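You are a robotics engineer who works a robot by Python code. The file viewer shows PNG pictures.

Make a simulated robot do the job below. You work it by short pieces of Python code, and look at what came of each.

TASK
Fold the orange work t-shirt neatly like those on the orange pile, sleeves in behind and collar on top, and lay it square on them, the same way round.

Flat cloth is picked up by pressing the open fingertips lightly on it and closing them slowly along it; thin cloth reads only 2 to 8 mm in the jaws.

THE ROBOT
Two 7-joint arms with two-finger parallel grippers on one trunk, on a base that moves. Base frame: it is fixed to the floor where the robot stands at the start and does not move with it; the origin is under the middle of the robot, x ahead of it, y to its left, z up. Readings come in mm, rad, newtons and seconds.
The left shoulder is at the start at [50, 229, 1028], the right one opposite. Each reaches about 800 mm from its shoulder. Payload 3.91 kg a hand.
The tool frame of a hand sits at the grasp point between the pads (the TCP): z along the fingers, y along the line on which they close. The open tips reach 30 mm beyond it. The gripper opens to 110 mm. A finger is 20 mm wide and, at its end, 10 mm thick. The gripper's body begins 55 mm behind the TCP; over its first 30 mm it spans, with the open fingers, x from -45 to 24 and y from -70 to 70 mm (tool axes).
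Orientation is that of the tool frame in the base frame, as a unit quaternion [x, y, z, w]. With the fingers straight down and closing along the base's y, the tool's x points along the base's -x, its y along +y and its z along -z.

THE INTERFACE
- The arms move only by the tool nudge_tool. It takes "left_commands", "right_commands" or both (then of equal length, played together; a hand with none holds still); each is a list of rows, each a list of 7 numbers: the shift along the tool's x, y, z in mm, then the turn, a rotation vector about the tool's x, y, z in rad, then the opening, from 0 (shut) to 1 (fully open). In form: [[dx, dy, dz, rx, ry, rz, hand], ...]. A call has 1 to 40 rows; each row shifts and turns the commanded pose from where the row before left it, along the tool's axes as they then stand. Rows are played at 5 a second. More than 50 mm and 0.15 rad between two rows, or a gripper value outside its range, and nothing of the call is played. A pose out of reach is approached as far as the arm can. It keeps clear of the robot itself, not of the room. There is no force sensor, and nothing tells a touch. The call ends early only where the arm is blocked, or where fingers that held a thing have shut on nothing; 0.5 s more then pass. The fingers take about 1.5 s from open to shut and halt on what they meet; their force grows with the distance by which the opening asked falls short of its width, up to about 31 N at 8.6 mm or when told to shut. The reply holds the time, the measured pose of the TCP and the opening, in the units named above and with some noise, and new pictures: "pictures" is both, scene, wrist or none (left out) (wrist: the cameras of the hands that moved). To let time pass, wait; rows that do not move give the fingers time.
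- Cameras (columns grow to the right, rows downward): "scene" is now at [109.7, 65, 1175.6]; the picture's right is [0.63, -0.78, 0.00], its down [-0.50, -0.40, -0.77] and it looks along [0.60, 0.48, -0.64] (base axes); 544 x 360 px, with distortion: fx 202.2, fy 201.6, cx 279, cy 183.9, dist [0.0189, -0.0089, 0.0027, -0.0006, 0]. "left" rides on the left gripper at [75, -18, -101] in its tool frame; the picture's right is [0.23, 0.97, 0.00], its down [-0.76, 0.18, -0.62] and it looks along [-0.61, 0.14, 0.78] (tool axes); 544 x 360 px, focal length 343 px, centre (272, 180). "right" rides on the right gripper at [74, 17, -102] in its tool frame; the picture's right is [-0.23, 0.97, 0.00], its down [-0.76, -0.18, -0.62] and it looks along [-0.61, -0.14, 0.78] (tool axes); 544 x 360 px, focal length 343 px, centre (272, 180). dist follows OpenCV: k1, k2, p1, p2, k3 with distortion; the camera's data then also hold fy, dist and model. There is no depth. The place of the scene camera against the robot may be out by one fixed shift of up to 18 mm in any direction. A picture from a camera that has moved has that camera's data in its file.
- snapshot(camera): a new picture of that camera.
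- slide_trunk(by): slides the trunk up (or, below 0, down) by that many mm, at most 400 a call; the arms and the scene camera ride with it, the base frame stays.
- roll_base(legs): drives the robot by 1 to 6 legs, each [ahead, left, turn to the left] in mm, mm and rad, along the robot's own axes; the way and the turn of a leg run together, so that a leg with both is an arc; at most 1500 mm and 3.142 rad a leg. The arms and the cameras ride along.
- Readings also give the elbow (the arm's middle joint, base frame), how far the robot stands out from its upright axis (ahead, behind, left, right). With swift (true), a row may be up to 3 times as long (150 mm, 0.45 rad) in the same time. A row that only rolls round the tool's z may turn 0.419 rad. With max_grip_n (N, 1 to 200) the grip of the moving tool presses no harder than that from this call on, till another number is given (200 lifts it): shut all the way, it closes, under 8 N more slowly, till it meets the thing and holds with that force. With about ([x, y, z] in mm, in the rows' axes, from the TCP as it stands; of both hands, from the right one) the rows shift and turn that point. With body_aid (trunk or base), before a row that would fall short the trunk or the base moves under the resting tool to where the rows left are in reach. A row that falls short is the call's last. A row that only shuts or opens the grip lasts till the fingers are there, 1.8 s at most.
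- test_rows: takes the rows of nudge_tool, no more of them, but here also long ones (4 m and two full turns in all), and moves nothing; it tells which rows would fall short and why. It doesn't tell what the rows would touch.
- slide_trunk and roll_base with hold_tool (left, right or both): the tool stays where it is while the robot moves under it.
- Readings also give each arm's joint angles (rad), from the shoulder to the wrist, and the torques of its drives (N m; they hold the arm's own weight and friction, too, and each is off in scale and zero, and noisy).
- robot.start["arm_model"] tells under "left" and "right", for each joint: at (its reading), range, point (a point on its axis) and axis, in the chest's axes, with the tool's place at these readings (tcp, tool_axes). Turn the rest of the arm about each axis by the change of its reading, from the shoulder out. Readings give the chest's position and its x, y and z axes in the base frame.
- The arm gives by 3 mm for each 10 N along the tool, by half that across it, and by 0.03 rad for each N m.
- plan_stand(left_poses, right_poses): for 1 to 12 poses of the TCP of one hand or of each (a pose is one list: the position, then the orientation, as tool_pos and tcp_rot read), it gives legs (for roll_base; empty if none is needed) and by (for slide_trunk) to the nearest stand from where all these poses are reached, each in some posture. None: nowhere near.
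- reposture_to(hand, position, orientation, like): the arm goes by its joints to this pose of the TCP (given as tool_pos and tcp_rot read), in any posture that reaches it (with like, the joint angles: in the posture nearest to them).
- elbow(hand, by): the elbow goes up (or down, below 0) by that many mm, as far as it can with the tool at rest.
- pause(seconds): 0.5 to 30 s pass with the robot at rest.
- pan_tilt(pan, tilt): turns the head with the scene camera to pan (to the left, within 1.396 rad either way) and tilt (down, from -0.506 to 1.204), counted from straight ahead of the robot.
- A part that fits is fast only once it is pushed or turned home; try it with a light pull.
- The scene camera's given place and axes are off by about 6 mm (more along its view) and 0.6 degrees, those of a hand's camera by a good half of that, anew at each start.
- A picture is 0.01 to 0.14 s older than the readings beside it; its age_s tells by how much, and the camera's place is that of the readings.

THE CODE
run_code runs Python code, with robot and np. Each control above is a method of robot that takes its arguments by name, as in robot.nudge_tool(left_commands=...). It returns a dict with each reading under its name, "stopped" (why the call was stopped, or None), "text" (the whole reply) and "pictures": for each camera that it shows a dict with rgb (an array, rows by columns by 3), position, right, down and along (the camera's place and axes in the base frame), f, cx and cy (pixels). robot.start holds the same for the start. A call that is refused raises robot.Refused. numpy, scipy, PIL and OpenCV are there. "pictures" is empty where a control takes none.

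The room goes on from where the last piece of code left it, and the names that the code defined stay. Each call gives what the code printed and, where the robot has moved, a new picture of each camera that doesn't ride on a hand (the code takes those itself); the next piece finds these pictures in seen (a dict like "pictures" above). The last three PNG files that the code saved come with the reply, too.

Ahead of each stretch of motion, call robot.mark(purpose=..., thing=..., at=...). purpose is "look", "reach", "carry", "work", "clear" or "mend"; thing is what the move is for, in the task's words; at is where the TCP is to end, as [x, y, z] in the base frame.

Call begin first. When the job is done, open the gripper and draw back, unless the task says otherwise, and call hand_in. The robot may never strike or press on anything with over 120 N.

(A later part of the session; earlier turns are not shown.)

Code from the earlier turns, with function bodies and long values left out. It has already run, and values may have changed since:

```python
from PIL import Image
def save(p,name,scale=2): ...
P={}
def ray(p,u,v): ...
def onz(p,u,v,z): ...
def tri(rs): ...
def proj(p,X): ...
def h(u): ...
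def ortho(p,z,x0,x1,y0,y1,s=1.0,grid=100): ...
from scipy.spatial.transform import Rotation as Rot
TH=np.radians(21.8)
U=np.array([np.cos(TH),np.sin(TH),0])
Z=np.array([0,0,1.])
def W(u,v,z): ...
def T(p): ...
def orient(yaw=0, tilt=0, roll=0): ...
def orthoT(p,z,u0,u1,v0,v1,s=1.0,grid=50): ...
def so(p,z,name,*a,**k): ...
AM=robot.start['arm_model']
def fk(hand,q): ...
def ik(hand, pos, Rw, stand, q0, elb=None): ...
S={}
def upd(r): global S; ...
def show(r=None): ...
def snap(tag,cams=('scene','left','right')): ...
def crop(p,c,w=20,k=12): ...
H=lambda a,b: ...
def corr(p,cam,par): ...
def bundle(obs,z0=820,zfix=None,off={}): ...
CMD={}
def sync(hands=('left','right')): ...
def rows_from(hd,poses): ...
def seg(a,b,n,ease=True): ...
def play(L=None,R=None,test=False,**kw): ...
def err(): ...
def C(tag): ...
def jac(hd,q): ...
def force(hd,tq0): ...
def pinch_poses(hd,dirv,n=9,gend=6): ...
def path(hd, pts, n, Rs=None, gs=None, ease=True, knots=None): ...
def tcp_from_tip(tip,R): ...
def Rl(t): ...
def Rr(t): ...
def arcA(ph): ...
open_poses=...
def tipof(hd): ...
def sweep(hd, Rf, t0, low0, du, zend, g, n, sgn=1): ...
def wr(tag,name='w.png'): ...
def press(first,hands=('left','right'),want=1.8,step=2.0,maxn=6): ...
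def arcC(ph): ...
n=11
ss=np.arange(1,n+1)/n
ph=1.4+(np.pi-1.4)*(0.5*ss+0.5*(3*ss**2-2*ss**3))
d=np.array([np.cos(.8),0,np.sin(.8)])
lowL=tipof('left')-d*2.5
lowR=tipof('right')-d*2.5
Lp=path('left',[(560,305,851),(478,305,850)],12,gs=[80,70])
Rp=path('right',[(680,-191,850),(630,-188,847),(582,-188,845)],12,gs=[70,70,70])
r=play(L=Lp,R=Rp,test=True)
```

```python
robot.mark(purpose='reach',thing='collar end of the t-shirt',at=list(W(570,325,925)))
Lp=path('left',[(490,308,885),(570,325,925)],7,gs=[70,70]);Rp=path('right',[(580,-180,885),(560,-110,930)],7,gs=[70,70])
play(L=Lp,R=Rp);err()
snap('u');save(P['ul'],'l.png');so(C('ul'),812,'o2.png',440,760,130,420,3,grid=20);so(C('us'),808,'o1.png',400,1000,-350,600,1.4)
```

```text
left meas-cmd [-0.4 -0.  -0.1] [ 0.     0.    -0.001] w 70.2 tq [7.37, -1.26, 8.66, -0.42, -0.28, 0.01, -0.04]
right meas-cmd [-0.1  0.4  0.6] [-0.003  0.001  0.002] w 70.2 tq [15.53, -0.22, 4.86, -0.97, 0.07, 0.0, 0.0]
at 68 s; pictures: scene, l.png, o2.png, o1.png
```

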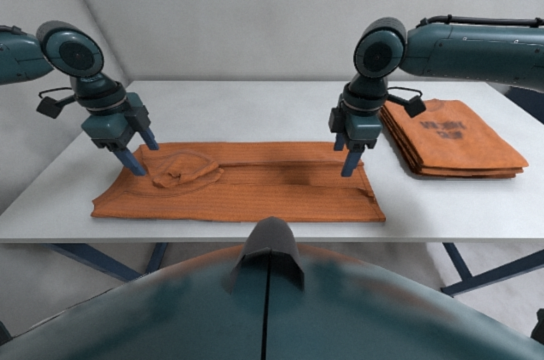

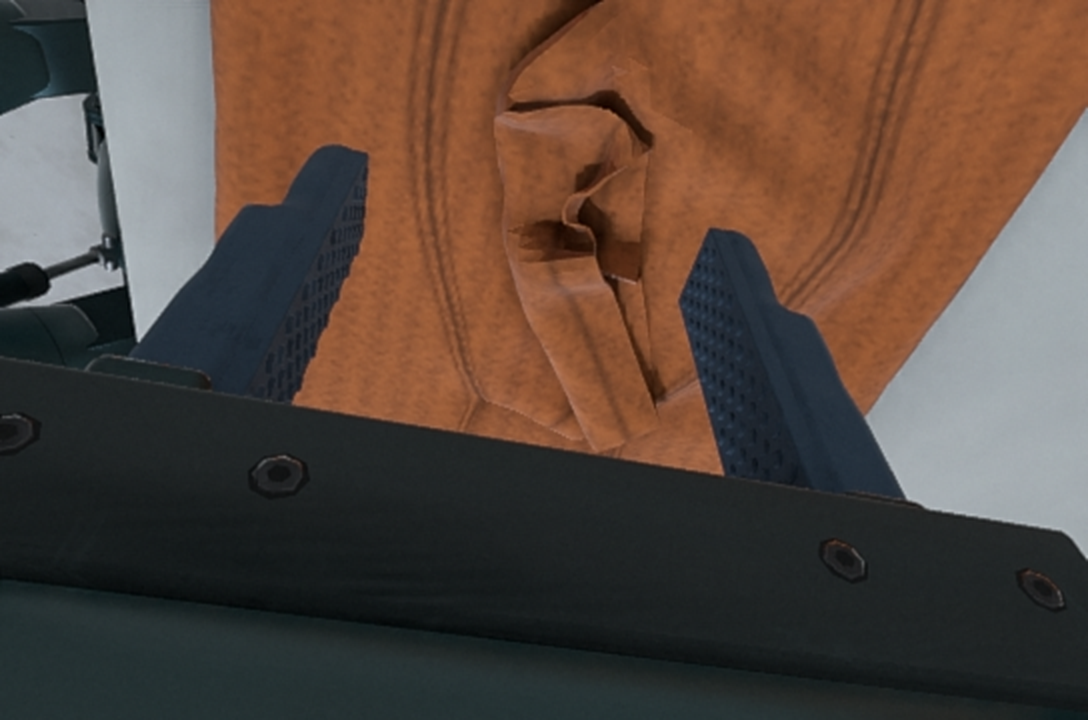

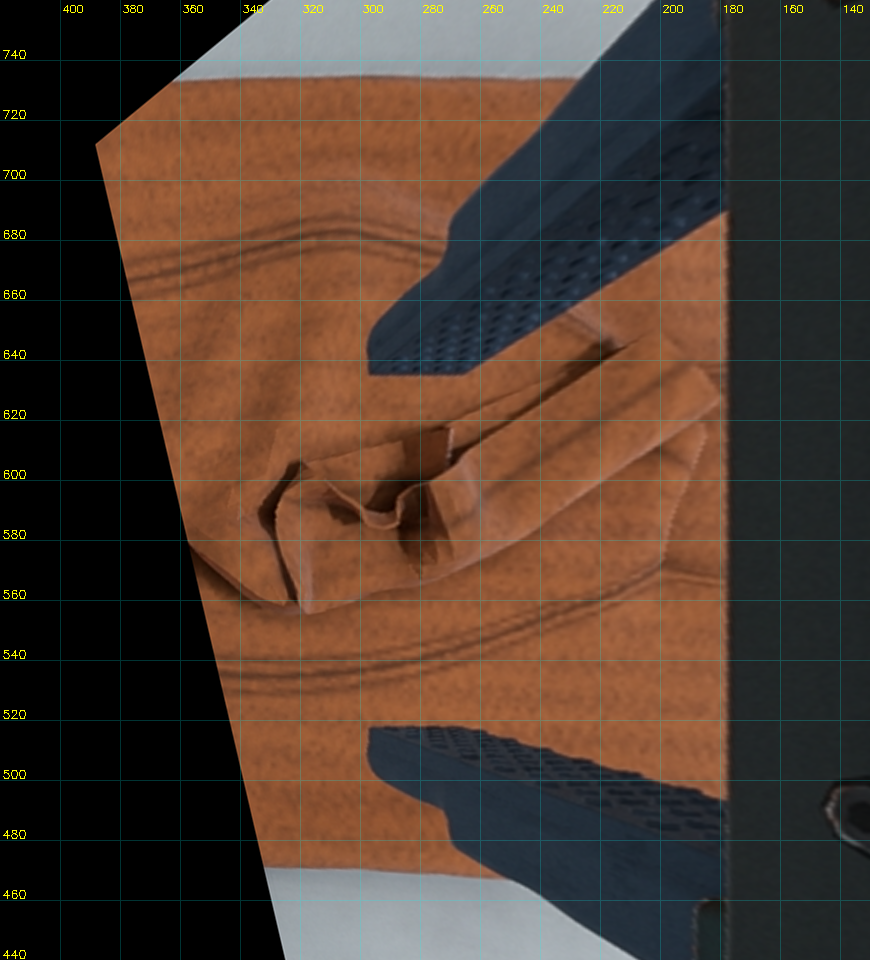

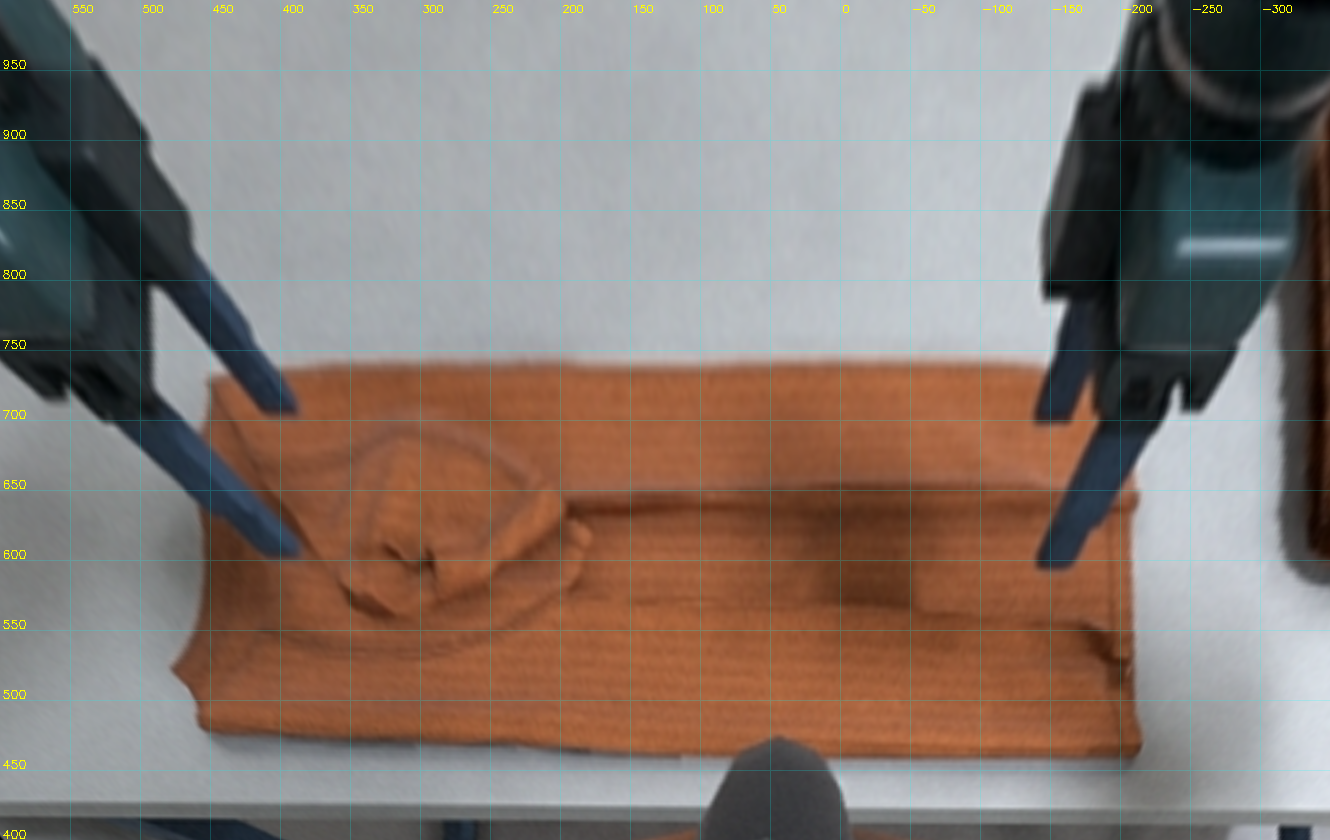

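```python
def Rv(t,yaw=0): return Rot.from_rotvec(U*t)*orient(yaw)   # t>0: fingers lean toward +v
print(T(Rv(.5).apply([0,0,1])))
def arcD(ph,mL=410,mR=416,cL=240,cR=246,tmax=0.5):
    out=[]
    for u,m,c,z0 in [(711,mL,cL,803),(493,mR,cR,806)]:
        L=m-c/2;k=0.72/(abs(np.cos(ph))+abs(np.sin(ph)))+0.28
        k*=1-0.07*np.sin(ph)**8
        t=tmax*min(1,ph/np.pi*1.2);R=Rv(t)
        out.append((tcp_from_tip((u,c/2+L*k*np.cos(ph),z0+24*ph/np.pi+L*k*np.sin(ph)),R),R,0))
    return out
for st,phs in [((170,150,0,1180),[0,.5,1.0,1.57]),((200,-170,0,1180),[1.57,2.1,2.6,3.14])]:
    for i,hd in enumerate(['left','right']):
        q=np.array(S[hd+'_joint angles'])
        for ph in phs:
            p=arcD(ph)[i];q,e,el=ik(hd,p[0],p[1],st,q);print(st[:2],hd,ph,p[0].round(),q.round(2),round(e,1),el.round())
```

```text
[-0.     0.479 -0.878]
(170, 150) left 0 [711. 410. 833.] [ 1.52  0.63 -2.02  1.26  1.68 -1.1   0.61] 0.0 [ 480.  548. 1157.]
(170, 150) left 0.5 [711. 323. 949.] [ 1.74  0.48 -1.98  1.37  1.73 -1.35  0.84] 0.0 [ 501.  505. 1220.]
(170, 150) left 1.0 [ 711.  238. 1032.] [ 1.86  0.22 -1.92  1.22  1.82 -1.56  0.93] 0.0 [ 516.  427. 1260.]
(170, 150) left 1.57 [ 711.  111. 1113.] [ 1.89 -0.32 -1.88  0.53  1.87 -1.85  0.79] 0.0 [ 495.  262. 1266.]
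(170, 150) right 0 [493. 416. 836.] [ 1.05 -0.38 -1.57  1.16  1.05 -1.46  1.55] 52.4 [ 464.   55. 1041.]
(170, 150) right 0.5 [493. 329. 954.] [ 1.22 -0.25 -1.38  1.48  1.19 -1.71  1.65] 0.0 [ 499.   16. 1082.]
(170, 150) right 1.0 [ 493.  242. 1037.] [ 1.27  0.02 -1.17  1.86  1.34 -1.83  1.73] 0.0 [ 519.  -66. 1097.]
(170, 150) right 1.57 [ 493.  114. 1119.] [ 1.3   0.37 -0.84  2.14  1.65 -1.94  1.69] 0.0 [ 507. -176. 1113.]
(200, -170) left 1.57 [ 711.  111. 1113.] [ 2.11  0.67 -2.02  1.49  1.76 -1.71  0.7 ] 0.0 [ 472.  238. 1303.]
(200, -170) left 2.1 [ 711.   -7. 1044.] [ 1.96  0.35 -2.03  1.45  1.76 -1.66  0.98] 0.0 [ 529.  148. 1285.]
(200, -170) left 2.6 [711. -94. 969.] [ 1.78  0.04 -2.07  1.22  1.72 -1.64  1.09] 0.0 [ 555.   52. 1236.]
(200, -170) left 3.14 [ 711. -184.  854.] [ 1.44 -0.34 -2.15  0.64  1.66 -1.58  1.  ] 0.0 [ 533.  -61. 1133.]
(200, -170) right 1.57 [ 493.  114. 1119.] [ 2.02 -0.38 -1.57  1.29  1.99 -1.2   1.66] 19.5 [ 502. -265. 1303.]
(200, -170) right 2.1 [ 493.   -5. 1049.] [ 1.94 -0.03 -1.72  1.83  1.79 -0.94  1.84] 0.0 [ 539. -369. 1289.]
(200, -170) right 2.6 [493. -93. 974.] [ 1.8   0.26 -1.9   2.14  1.43 -0.75  1.94] 0.0 [ 548. -462. 1242.]
(200, -170) right 3.14 [ 493. -184.  857.] [ 1.54  0.53 -2.15  2.19  1.02 -0.63  1.87] 0.0 [ 526. -540. 1162.]
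at 68 s; pictures: none, as the robot has not moved
```

```python
def evalst(st,poses):
    w=0;mar=9;ev=-1e9;qs={}
    for i,hd in enumerate(['left','right']):
        q=np.array([1.6,.4,-1.9,1.5,1.6,-1.3,.8 if i==0 else 1.5]);rg=np.array(AM[hd]['range'])
        for pp in poses:
            q,e,el=ik(hd,pp[i][0],pp[i][1],st,q);w=max(w,e)
            m=np.minimum(q-rg[:,0],rg[:,1]-q);m[3]=min(m[3],q[3]-0.4);mar=min(mar,m.min())
            if i==0: ev=max(ev,el[1])
    return round(w,1),round(mar,2),round(ev)
ps=[arcD(x) for x in [0,.8,1.57]]
for st in [(200,170,.2),(200,170,.35),(220,200,.2),(220,200,.35),(220,150,.4),(200,220,.2),(180,220,.2),(230,220,.35)]:
    print(st,evalst(st+(1180,),ps))
ps=[arcD(x) for x in [1.57,2.3,3.14]]
for st in [(200,-100,0),(200,-130,0),(220,-130,0),(220,-100,-.1),(220,-160,.1),(220,-200,.2),(240,-200,.15)]:
    print(st,evalst(st+(1180,),ps))
```

```text
(200, 170, 0.2) (np.float64(41.7), np.float64(0.02), 554)
(200, 170, 0.35) (np.float64(83.7), np.float64(0.02), 520)
(220, 200, 0.2) (np.float64(52.4), np.float64(0.02), 582)
(220, 200, 0.35) (np.float64(94.4), np.float64(0.02), 555)
(220, 150, 0.4) (np.float64(73.9), np.float64(0.02), 518)
(200, 220, 0.2) (np.float64(75.9), np.float64(0.02), 575)
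(180, 220, 0.2) (np.float64(85.6), np.float64(0.02), 558)
(230, 220, 0.35) (np.float64(104.3), np.float64(0.02), 571)
(200, -100, 0) (np.float64(34.0), np.float64(0.02), 272)
(200, -130, 0) (np.float64(14.2), np.float64(0.02), 261)
(220, -130, 0) (np.float64(4.1), np.float64(0.02), 273)
(220, -100, -0.1) (np.float64(0.1), np.float64(0.02), 294)
(220, -160, 0.1) (np.float64(10.1), np.float64(0.02), 247)
(220, -200, 0.2) (np.float64(10.9), np.float64(0.02), 212)
(240, -200, 0.15) (np.float64(10.4), np.float64(0.02), 233)
at 68 s; pictures: none, as the robot has not moved
```

```python
ps=[arcD(x) for x in [0,.5,1.0]]
for st in [(170,200,0),(150,200,0),(150,220,0),(170,180,.1),(180,170,.15),(190,160,.2),(170,190,.1),(190,170,.25)]:
    print(st,evalst(st+(1160,),ps))
ps=[arcD(x) for x in [1.0,1.57,2.1]]
for st in [(200,30,0),(220,20,0),(220,0,0),(240,0,0)]:
    print(st,evalst(st+(1160,),ps))
ps=[arcD(x) for x in [2.1,2.6,3.14]]
for st in [(200,-200,0),(220,-220,0),(220,-240,0)]:
    print(st,evalst(st+(1160,),ps))
```

```text
(170, 200, 0) (np.float64(9.5), np.float64(0.02), 581)
(150, 200, 0) (np.float64(11.2), np.float64(0.02), 566)
(150, 220, 0) (np.float64(0.0), np.float64(0.02), 574)
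(170, 180, 0.1) (np.float64(0.2), np.float64(0.02), 557)
(180, 170, 0.15) (np.float64(0.0), np.float64(0.02), 551)
(190, 160, 0.2) (np.float64(0.0), np.float64(0.02), 545)
(170, 190, 0.1) (np.float64(0.0), np.float64(0.02), 561)
(190, 170, 0.25) (np.float64(0.0), np.float64(0.11), 540)
(200, 30, 0) (np.float64(0.0), np.float64(0.11), 419)
(220, 20, 0) (np.float64(0.0), np.float64(0.07), 426)
(220, 0, 0) (np.float64(3.5), np.float64(0.02), 418)
(240, 0, 0) (np.float64(6.6), np.float64(0.02), 428)
(200, -200, 0) (np.float64(0.0), np.float64(0.21), 148)
(220, -220, 0) (np.float64(0.0), np.float64(0.21), 153)
(220, -240, 0) (np.float64(0.0), np.float64(0.15), 147)
at 68 s; pictures: none, as the robot has not moved
```

```python
def stand():
    ca=np.array(S['chest axes']);c=T(S['chest position']);return np.array([c[0],c[1],np.arctan2(ca[0][1],ca[0][0])-TH,c[2]])
def r2(a): return np.array([[np.cos(a),-np.sin(a)],[np.sin(a),np.cos(a)]])
def leg_to(u,v,hd):
    s=stand();dth=hd-s[2];dv=r2(-s[2]-dth/2)@(np.array([u,v])-s[:2])/np.sinc(dth/2/np.pi)
    return [float(dv[0]),float(dv[1]),float(dth)]
def preimage(p,R,st):
    s=stand();rel=r2(-st[2])@(np.array(p[:2])-np.array(st[:2]));q=s[:2]+r2(s[2])@rel
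    return np.array([q[0],q[1],p[2]]),Rot.from_rotvec(Z*(s[2]-st[2]))*R
RD=orient(0)
ps=[[((711,432,833),RD,0),((493,438,836),RD,0)]]+[arcD(x) for x in [0,.5,1.0]]
for st in [(190,185,.25),(180,195,.2),(190,175,.3),(180,185,.25)]: print(st,evalst(st+(1160,),ps))
S1=(185,188,.25)
robot.mark(purpose='reach',thing='shoulders of the t-shirt',at=list(W(711,432,895)))
upd(robot.slide_trunk(by=63,hold_tool='both'));sync()
pr,Rp_=preimage((493,436,895),RD,S1);print(pr)
Lp=seg(CMD['left'],((711,432,895),RD,50),15);Rp=seg(CMD['right'],(pr,Rp_,50),15)
r=play(L=Lp,R=Rp,test=True)
if 'every row' in r['text']:
    play(L=Lp,R=Rp);err();show();snap('v');wr('v')
```

```text
(190, 185, 0.25) (np.float64(0.0), np.float64(0.09), 559)
(180, 195, 0.2) (np.float64(0.0), np.float64(0.07), 565)
(190, 175, 0.3) (np.float64(0.0), np.float64(0.1), 542)
(180, 185, 0.25) (np.float64(0.0), np.float64(0.1), 549)
[484.485 204.177 895.   ]
every row is in reach
Traceback (most recent call last):
  File "code35", line 21, in <module>
    play(L=Lp,R=Rp);err();show();snap('v');wr('v')
    ~~~~^^^^^^^^^^^
  File "code12", line 25, in play
    r=upd(robot.nudge_tool(**a,**kw))
          ~~~~~~~~~~~~~~~~^^^^^^^^^^
Refused: row 8 steps farther than a row can; nothing moved
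at 70 s; pictures: scene
```

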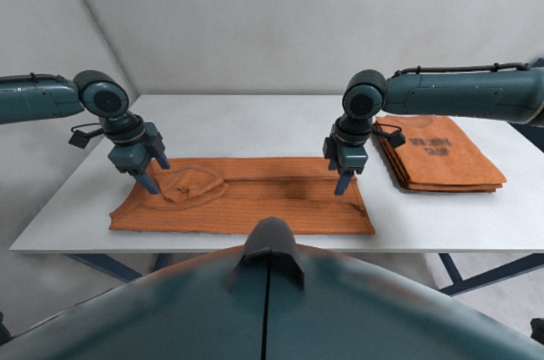

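```python
snap('w',['scene']);so(C('ws'),808,'o1.png',400,1050,-720,600,1.05)
Lp=seg(CMD['left'],((711,432,895),RD,50),17);Rp=seg(CMD['right'],(pr,Rp_,50),17)
play(L=Lp,R=Rp);err();show();snap('v');wr('v');print(leg_to(*S1))
```

```text
left meas-cmd [0.  0.1 0.2] [ 0.     0.002 -0.004] w 49.2 tq [10.13, 1.11, 6.05, -1.12, -0.26, 0.02, -0.04]
right meas-cmd [0.5 0.9 1.9] [-0.001  0.004  0.   ] w 49.2 tq [15.34, -0.45, 4.6, 0.3, -0.02, 0.08, 0.0]
t 73.5 stopped None
left T [711.  432.1 895.2] w 49.2 q [1.613, 0.714, -1.977, 0.911, 1.836, -1.295, 0.154] tq [10.13, 1.11, 6.05, -1.12, -0.26, 0.02, -0.04] elb [ 422.  458. 1163.]
right T [484.9 205.1 896.9] w 49.2 q [1.508, -0.258, -1.747, 1.316, 1.555, -1.401, 1.831] tq [15.34, -0.45, 4.6, 0.3, -0.02, 0.08, 0.0] elb [ 468.  -90. 1138.]
chest [ 124.4   40.5 1160.3] head rel -0.0025 [98.6, 84.3, 0.378] [630.0, 300.0, 490.0, 300.0]
[78.5176847236006, 139.28258399824705, 0.25253806830718]
at 74 s; pictures: scene, o1.png, w.png
```

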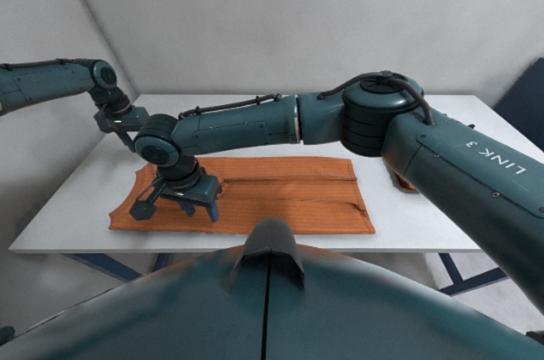

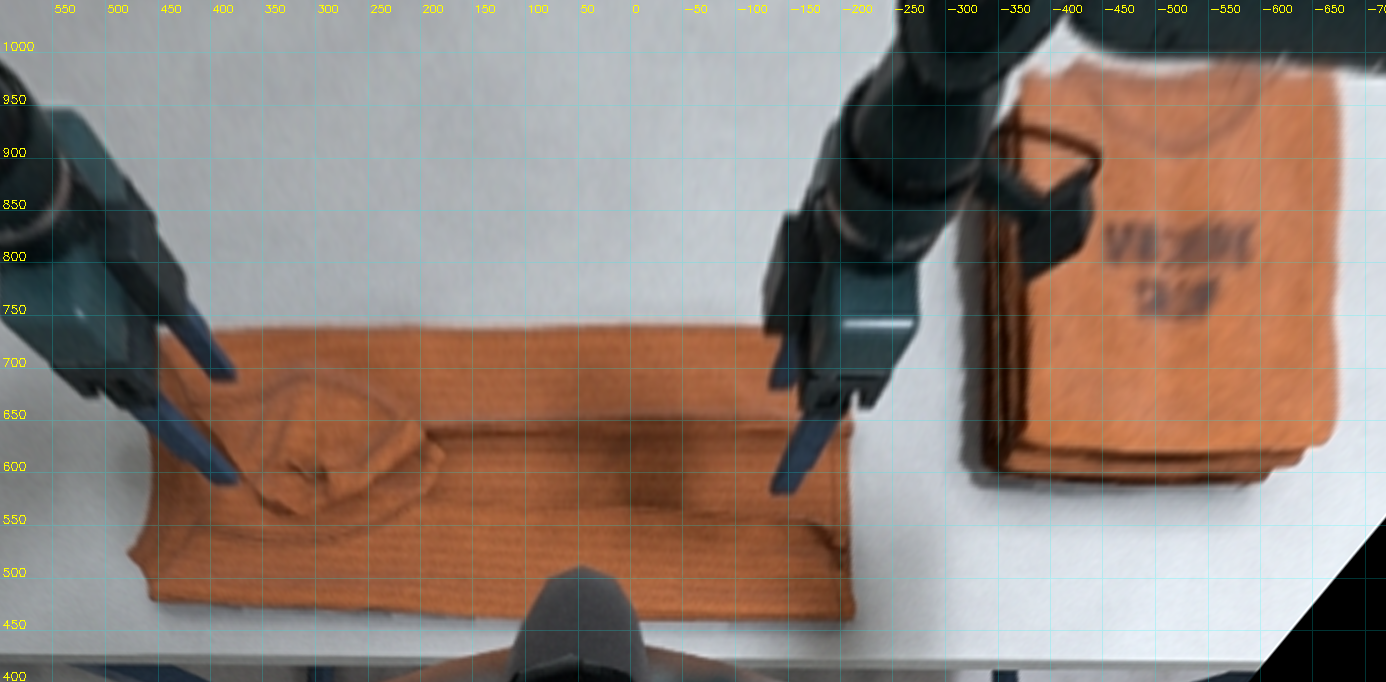

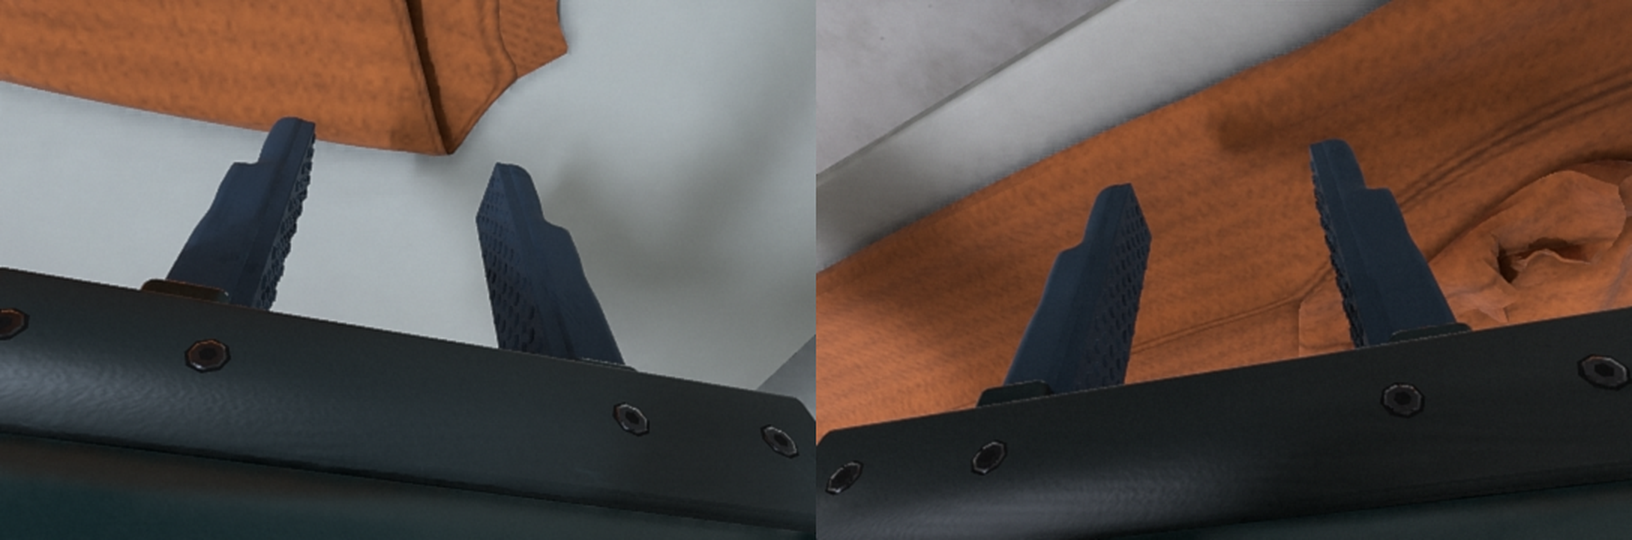

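```python
robot.mark(purpose='reach',thing='shoulders of the t-shirt',at=list(W(493,436,895)))
upd(robot.elbow(hand='left',by=60));print(T(S['left_elbow']))
upd(robot.roll_base(legs=[leg_to(*S1)],hold_tool='left'));show();sync()
snap('x');wr('x')
a=orthoT(C('xl'),806,580,800,300,560,2.6,grid=20);b=orthoT(C('xr'),806,380,600,300,560,2.6,grid=20)
Image.fromarray(np.hstack([a,b])).save('o3.png')
```

```text
[ 433.532  437.379 1200.   ]
t 78.7 stopped None
left T [712.5 432.9 895.4] w 49.2 q [1.82, 0.15, -2.375, 1.11, 2.204, -1.054, 0.438] tq [10.39, 2.08, 5.46, -3.11, -0.11, -0.08, -0.09] elb [ 463.  530. 1223.]
right T [494.3 437.8 896.8] w 49.2 q [1.52, -0.26, -1.763, 1.316, 1.571, -1.386, 1.831] tq [14.89, -0.41, 4.7, 0.14, 0.02, 0.03, 0.06] elb [ 550.  148. 1142.]
chest [ 185.   190.  1160.5] head rel 0.2461 [100.6, 248.1, 0.628] [620.0, 300.0, 340.0, 300.0]
at 79 s; pictures: scene, w.png, o3.png
```

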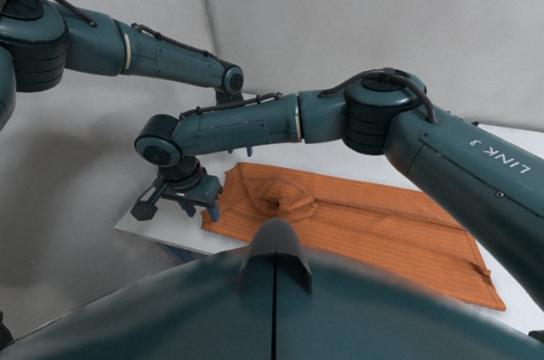

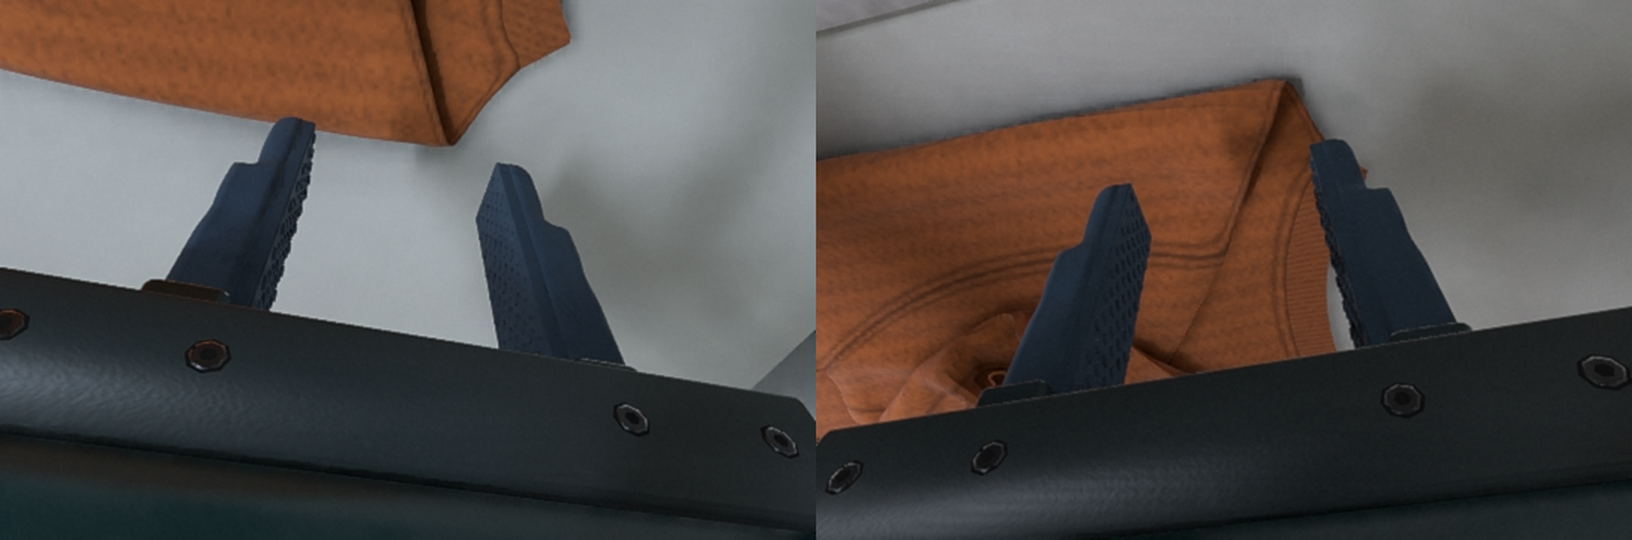

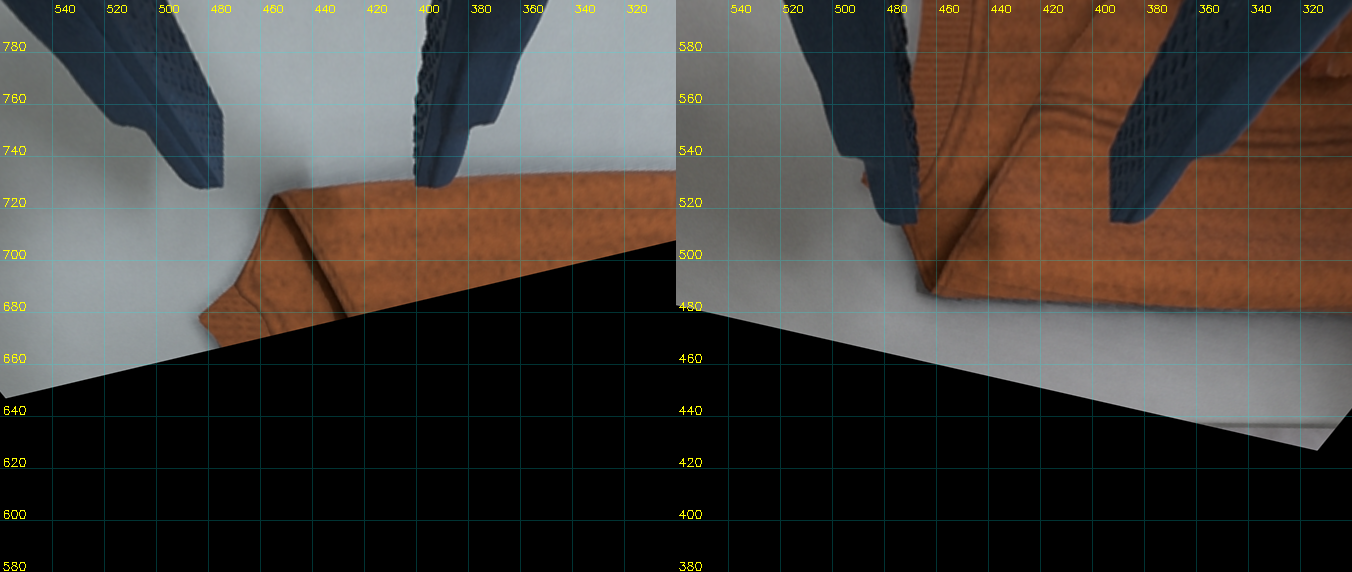

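```python
Rg=Rv(-0.04)
gl=tcp_from_tip((712,432,813),Rg);gr=tcp_from_tip((498,438,815),Rg)
robot.mark(purpose='reach',thing='shoulders of the t-shirt',at=list(W(*gl)))
Lp=seg(CMD['left'],(gl,Rg,43),5);Rp=seg(CMD['right'],(gr,Rg,43),5)
r=play(L=Lp,R=Rp,test=True)
if 'every row' in r['text']:
    play(L=Lp,R=Rp);err();snap('y');wr('y')
    a=orthoT(C('yl'),806,640,780,360,520,4,grid=20);b=orthoT(C('yr'),806,420,560,360,520,4,grid=20)
    Image.fromarray(np.hstack([a,b])).save('o3.png')
```

```text
every row is in reach
left meas-cmd [ 0.3 -0.4  0.3] [0.004 0.001 0.002] w 43.8 tq [10.98, 1.53, 5.83, -1.8, -0.03, -0.04, -0.05]
right meas-cmd [-0.1  0.5 -0.4] [-0.003  0.     0.002] w 42.2 tq [15.31, -1.04, 4.32, 0.46, 0.01, -0.01, 0.1]
at 80 s; pictures: scene, w.png, o3.png
```

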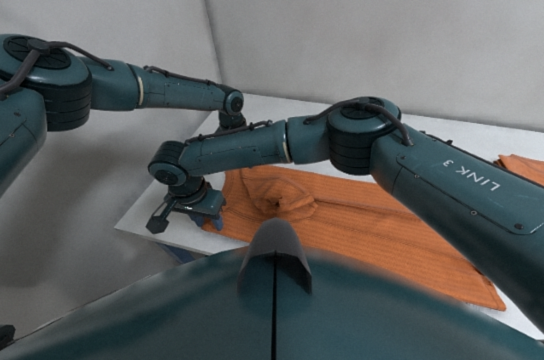

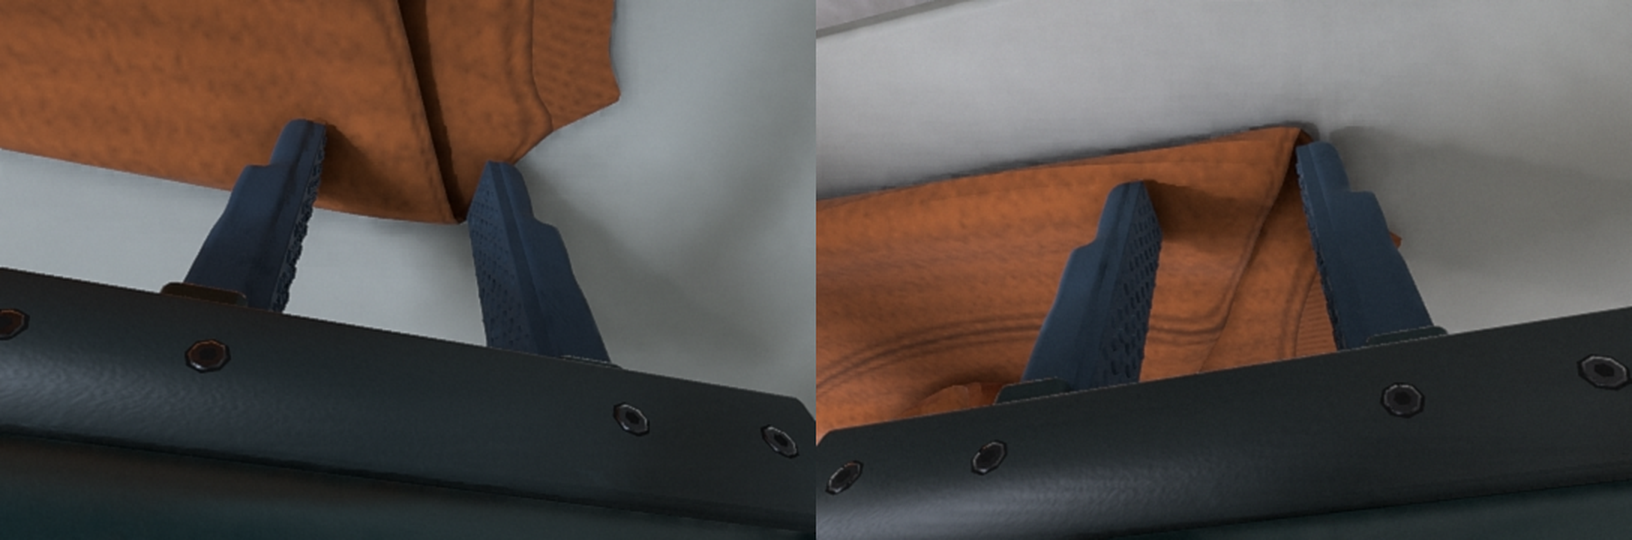

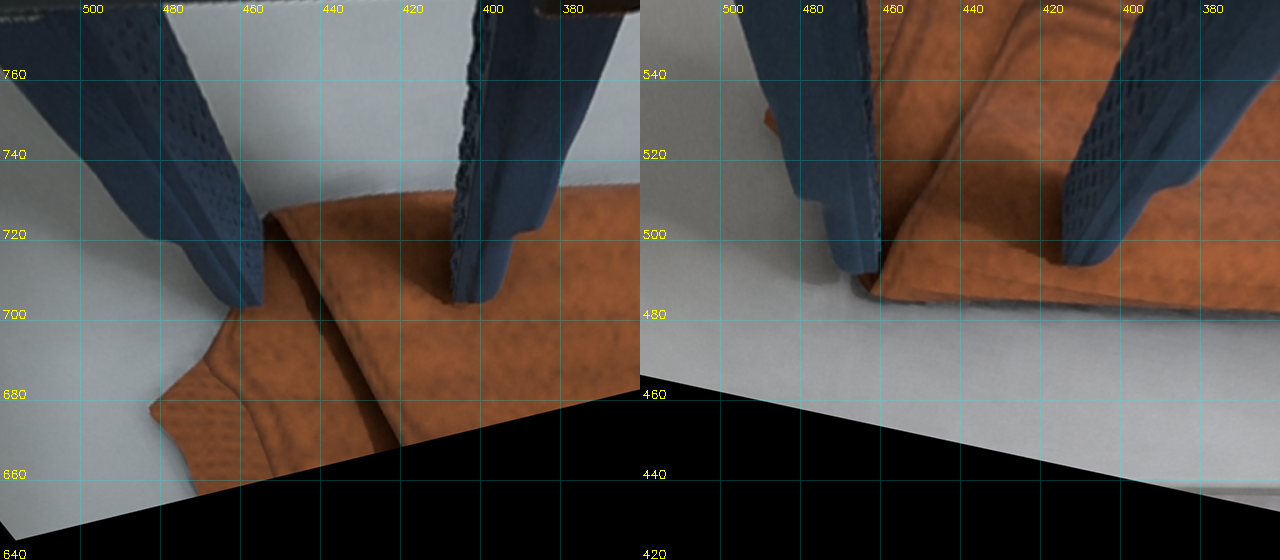

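```python
play(L=[(CMD['left'][0]+[-3,-3,-3],Rg,43)],R=[(CMD['right'][0]+[0,-2,-3],Rg,43)])
press({'left':6,'right':5},want=1.9,step=1.8)
```

```text
left cmd z 834.0 err 0.4 F [-0.1  0.1  0.5]
right cmd z 837.0 err 0.0 F [-0.  -0.2 -1.7]
left cmd z 832.2 err 1.0 F [-1.8  1.3  3.5]
right cmd z 835.2 err 0.3 F [-0.3 -1.6  1.1]
left cmd z 830.4 err 1.8 F [-0.5  1.2  4.4]
right cmd z 833.4 err 1.1 F [-0.3 -1.8  1.8]
left cmd z 828.6 err 3.2 F [-1.6  0.2  7.5]
right cmd z 831.6 err 1.7 F [ 0.6 -0.7  2.6]
right cmd z 829.8 err 3.1 F [ 0.6 -2.8  9.1]
at 84 s; pictures: scene
```

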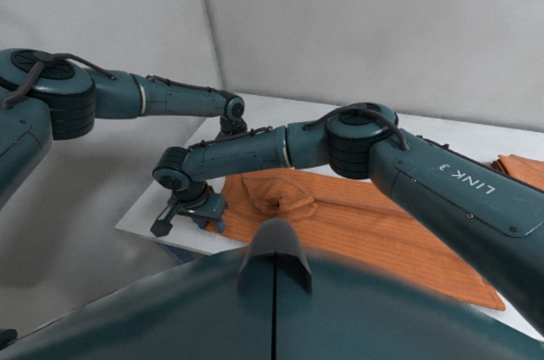

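```python
def pinch2(hd,dirv,n=8,frac=0.9,dz=0.):
    p,R,g=CMD[hd];out=[];gend=7
    for i in range(1,n+3):
        gi=g+(gend-g)*min(i,n)/n;s=np.clip((i-0.8)/n,0,1)
        out.append((p+np.array(dirv,float)*frac*(g-gend)/2*s+Z*dz*s,R,gi if i<n else 0))
    return out
robot.mark(purpose='work',thing='pinch the shoulders of the t-shirt',at=list(W(709,413,829)))
play(L=pinch2('left',(0,-1,0)),R=pinch2('right',(0,-1,0)));err();snap('z');wr('z');print(tipof('left'),tipof('right'))
```

```text
left meas-cmd [0.1 1.8 4. ] [ 0.001 -0.001 -0.   ] w 3.5 tq [7.9, -0.6, 4.64, -0.98, 0.0, 0.24, -0.07]
right meas-cmd [-1.   2.   3.8] [-0.003  0.     0.006] w 6.8 tq [11.96, -0.65, 1.97, 0.7, 0.2, -0.21, 0.09]
[709.  412.8 798.6] [498.  419.8 799.8]
at 86 s; pictures: scene, w.png
```

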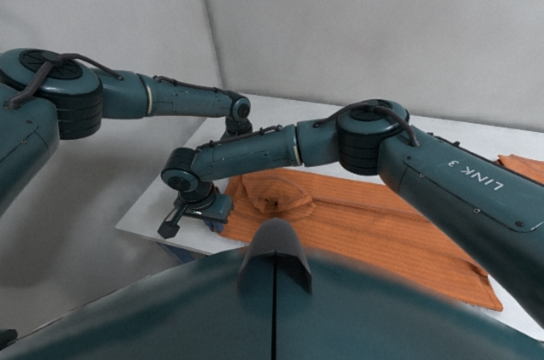

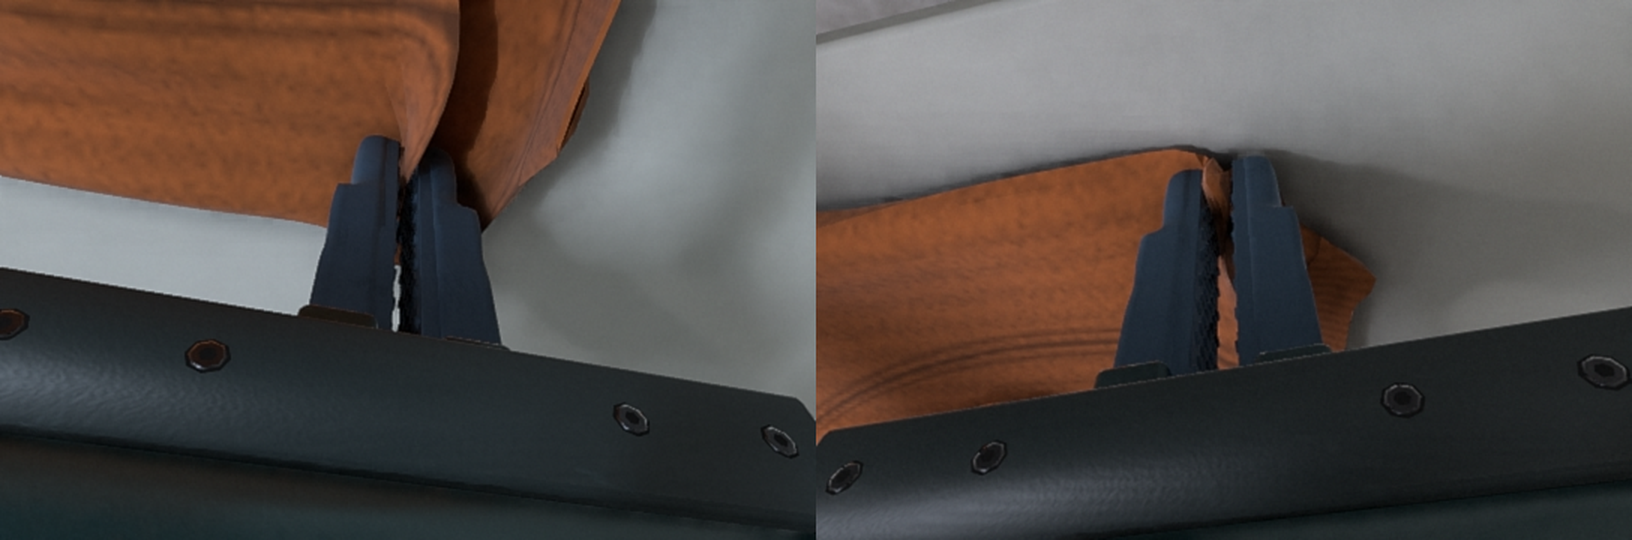

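```python
Image.fromarray(P['zl']['rgb'][0:240,160:460]).resize((1200,960),Image.BICUBIC).point(lambda x:min(255,int(255*(x/255)**0.7))).save('l.png')
so(C('zl'),806,'o3.png',640,780,350,510,5,grid=20)
Image.fromarray(P['zs']['rgb'][90:260,130:330]).resize((1200,1020),Image.BICUBIC).save('s.png')
```

```text
at 86 s; pictures: l.png, o3.png, s.png
```

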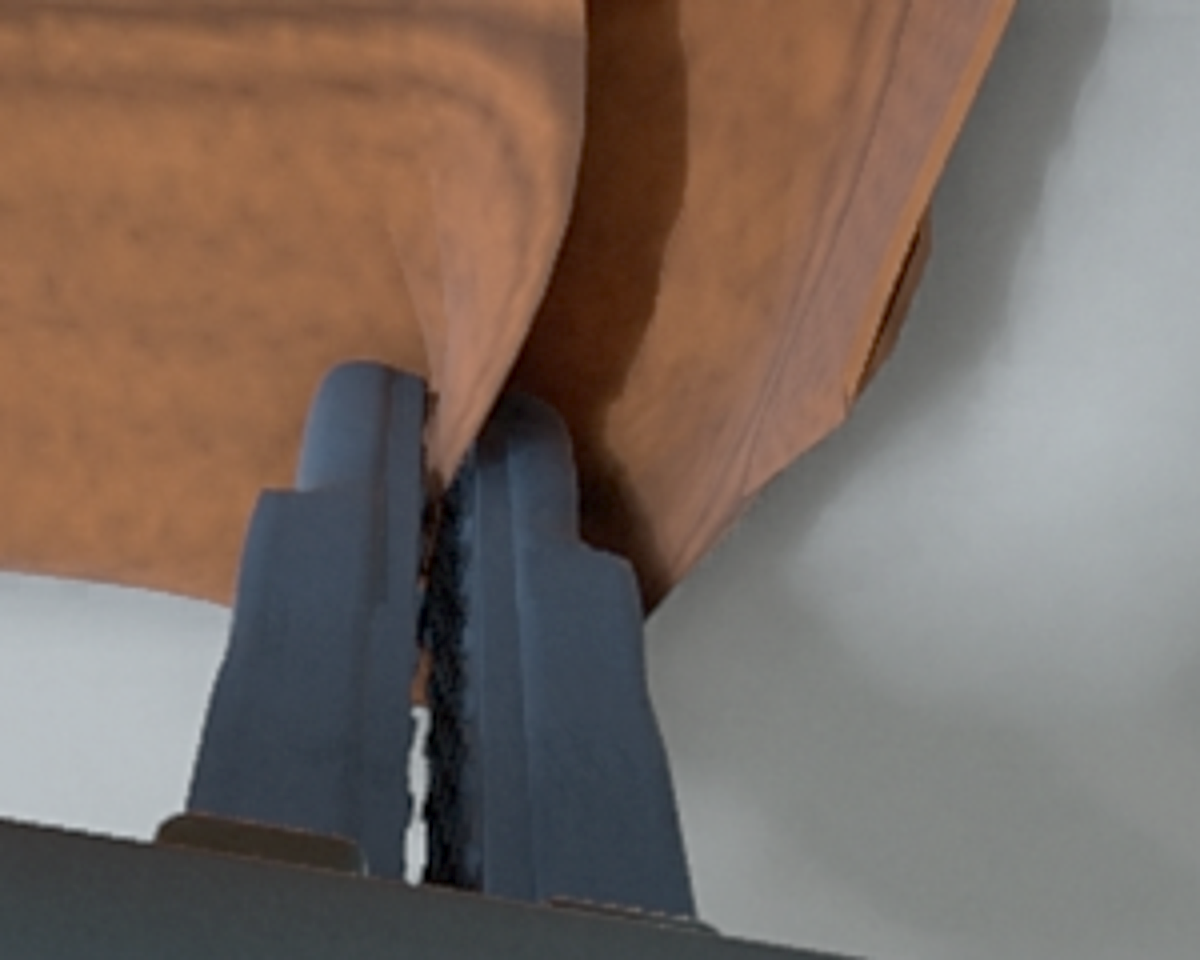

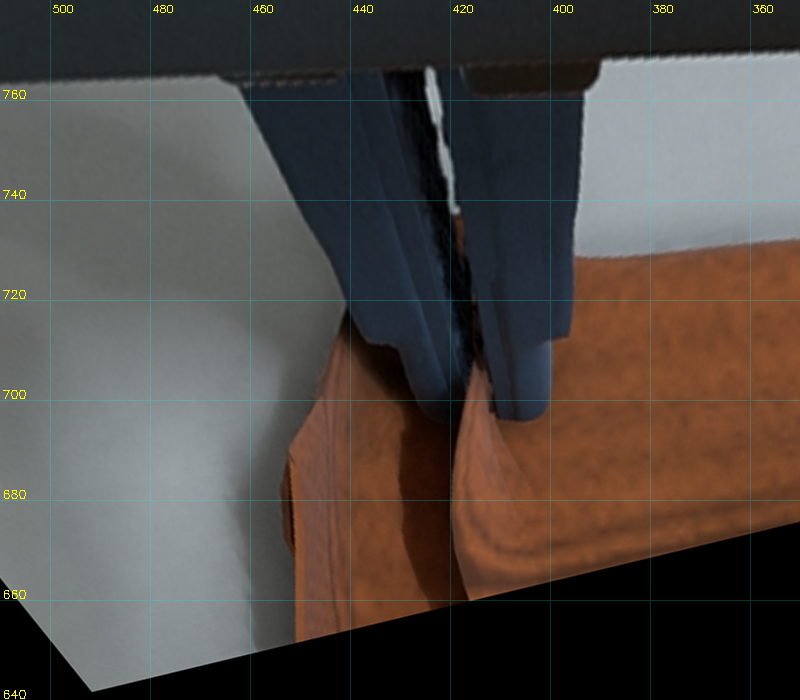

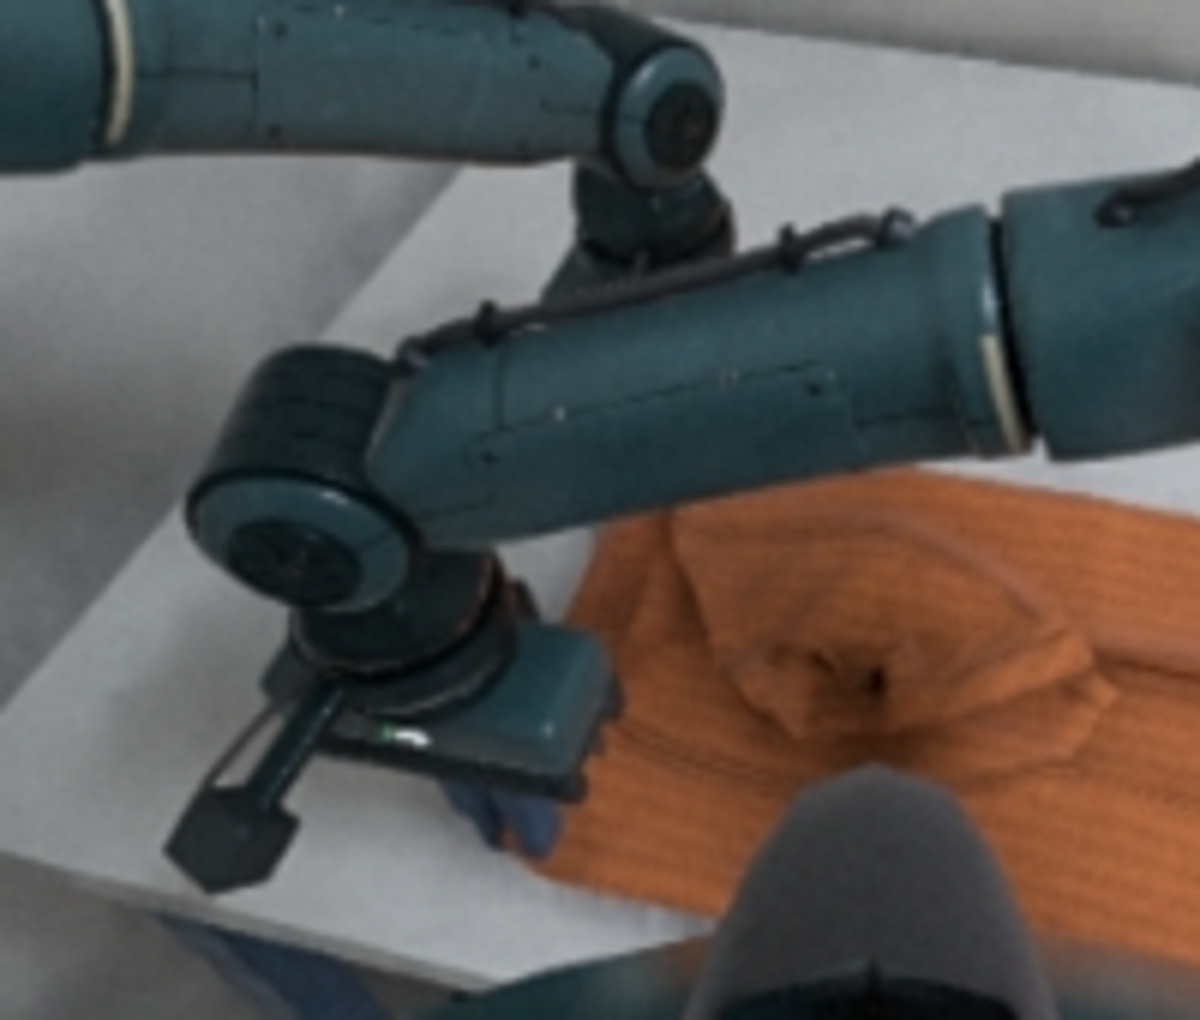

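```python
def arcD(ph,tmax=0.55):
    out=[];s=ph/np.pi
    for u0,u1,m,xe,z0 in [(709,705,413,-163,803),(498,492,420,-163,805)]:
        L=(m-xe)/2;c=(m+xe)/2;k=0.70/(abs(np.cos(ph))+abs(np.sin(ph)))+0.30
        k*=1-0.07*np.sin(ph)**8
        t=-0.04+(tmax+.04)*min(1,s*1.2);R=Rv(t)
        out.append((tcp_from_tip((u0+(u1-u0)*s,c+L*k*np.cos(ph),z0+26*s+L*k*np.sin(ph)),R),R,0))
    return out
def arcrows(f,p0,p1,n,e=0.4):
    ss=np.arange(1,n+1)/n;ph=p0+(p1-p0)*((1-e)*ss+e*(3*ss**2-2*ss**3))
    return [f(x)[0] for x in ph],[f(x)[1] for x in ph]
robot.mark(purpose='work',thing='fold the t-shirt in half, collar over hem',at=list(W(*arcD(1.0)[0][0])))
Lp,Rp=arcrows(arcD,0,1.0,12)
r=play(L=Lp,R=Rp,test=True)
if 'every row' in r['text']:
    play(L=Lp,R=Rp);err();show();snap('A');wr('A');save(P['As'],'s.png')
```

```text
every row is in reach
left meas-cmd [-0.2  0.2  0. ] [-0.001  0.003  0.002] w 2.5 tq [9.88, 4.72, 5.04, -3.33, -0.44, -0.09, -0.06]
right meas-cmd [-0.4  0.7  0.3] [ 0.004 -0.004  0.003] w 6.8 tq [13.8, -0.5, 4.23, -1.29, 0.05, 0.12, 0.03]
t 89.2 stopped None
left T [ 707.5  242.9 1032.8] w 2.5 q [1.923, -0.283, -2.051, 0.815, 2.082, -1.545, 0.73] tq [9.88, 4.72, 5.04, -3.33, -0.44, -0.09, -0.06] elb [ 472.  392. 1253.]
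right T [ 495.7  248.5 1037.4] w 6.8 q [1.761, 0.476, -1.522, 2.183, 1.714, -1.412, 1.96] tq [13.8, -0.5, 4.23, -1.29, 0.05, 0.12, 0.03] elb [ 591.  -72. 1216.]
chest [ 185.3  190.4 1160.7] head rel 0.2462 [100.5, 248.2, 0.628] [570.0, 300.0, 300.0, 410.0]
at 89 s; pictures: scene, w.png, s.png
```

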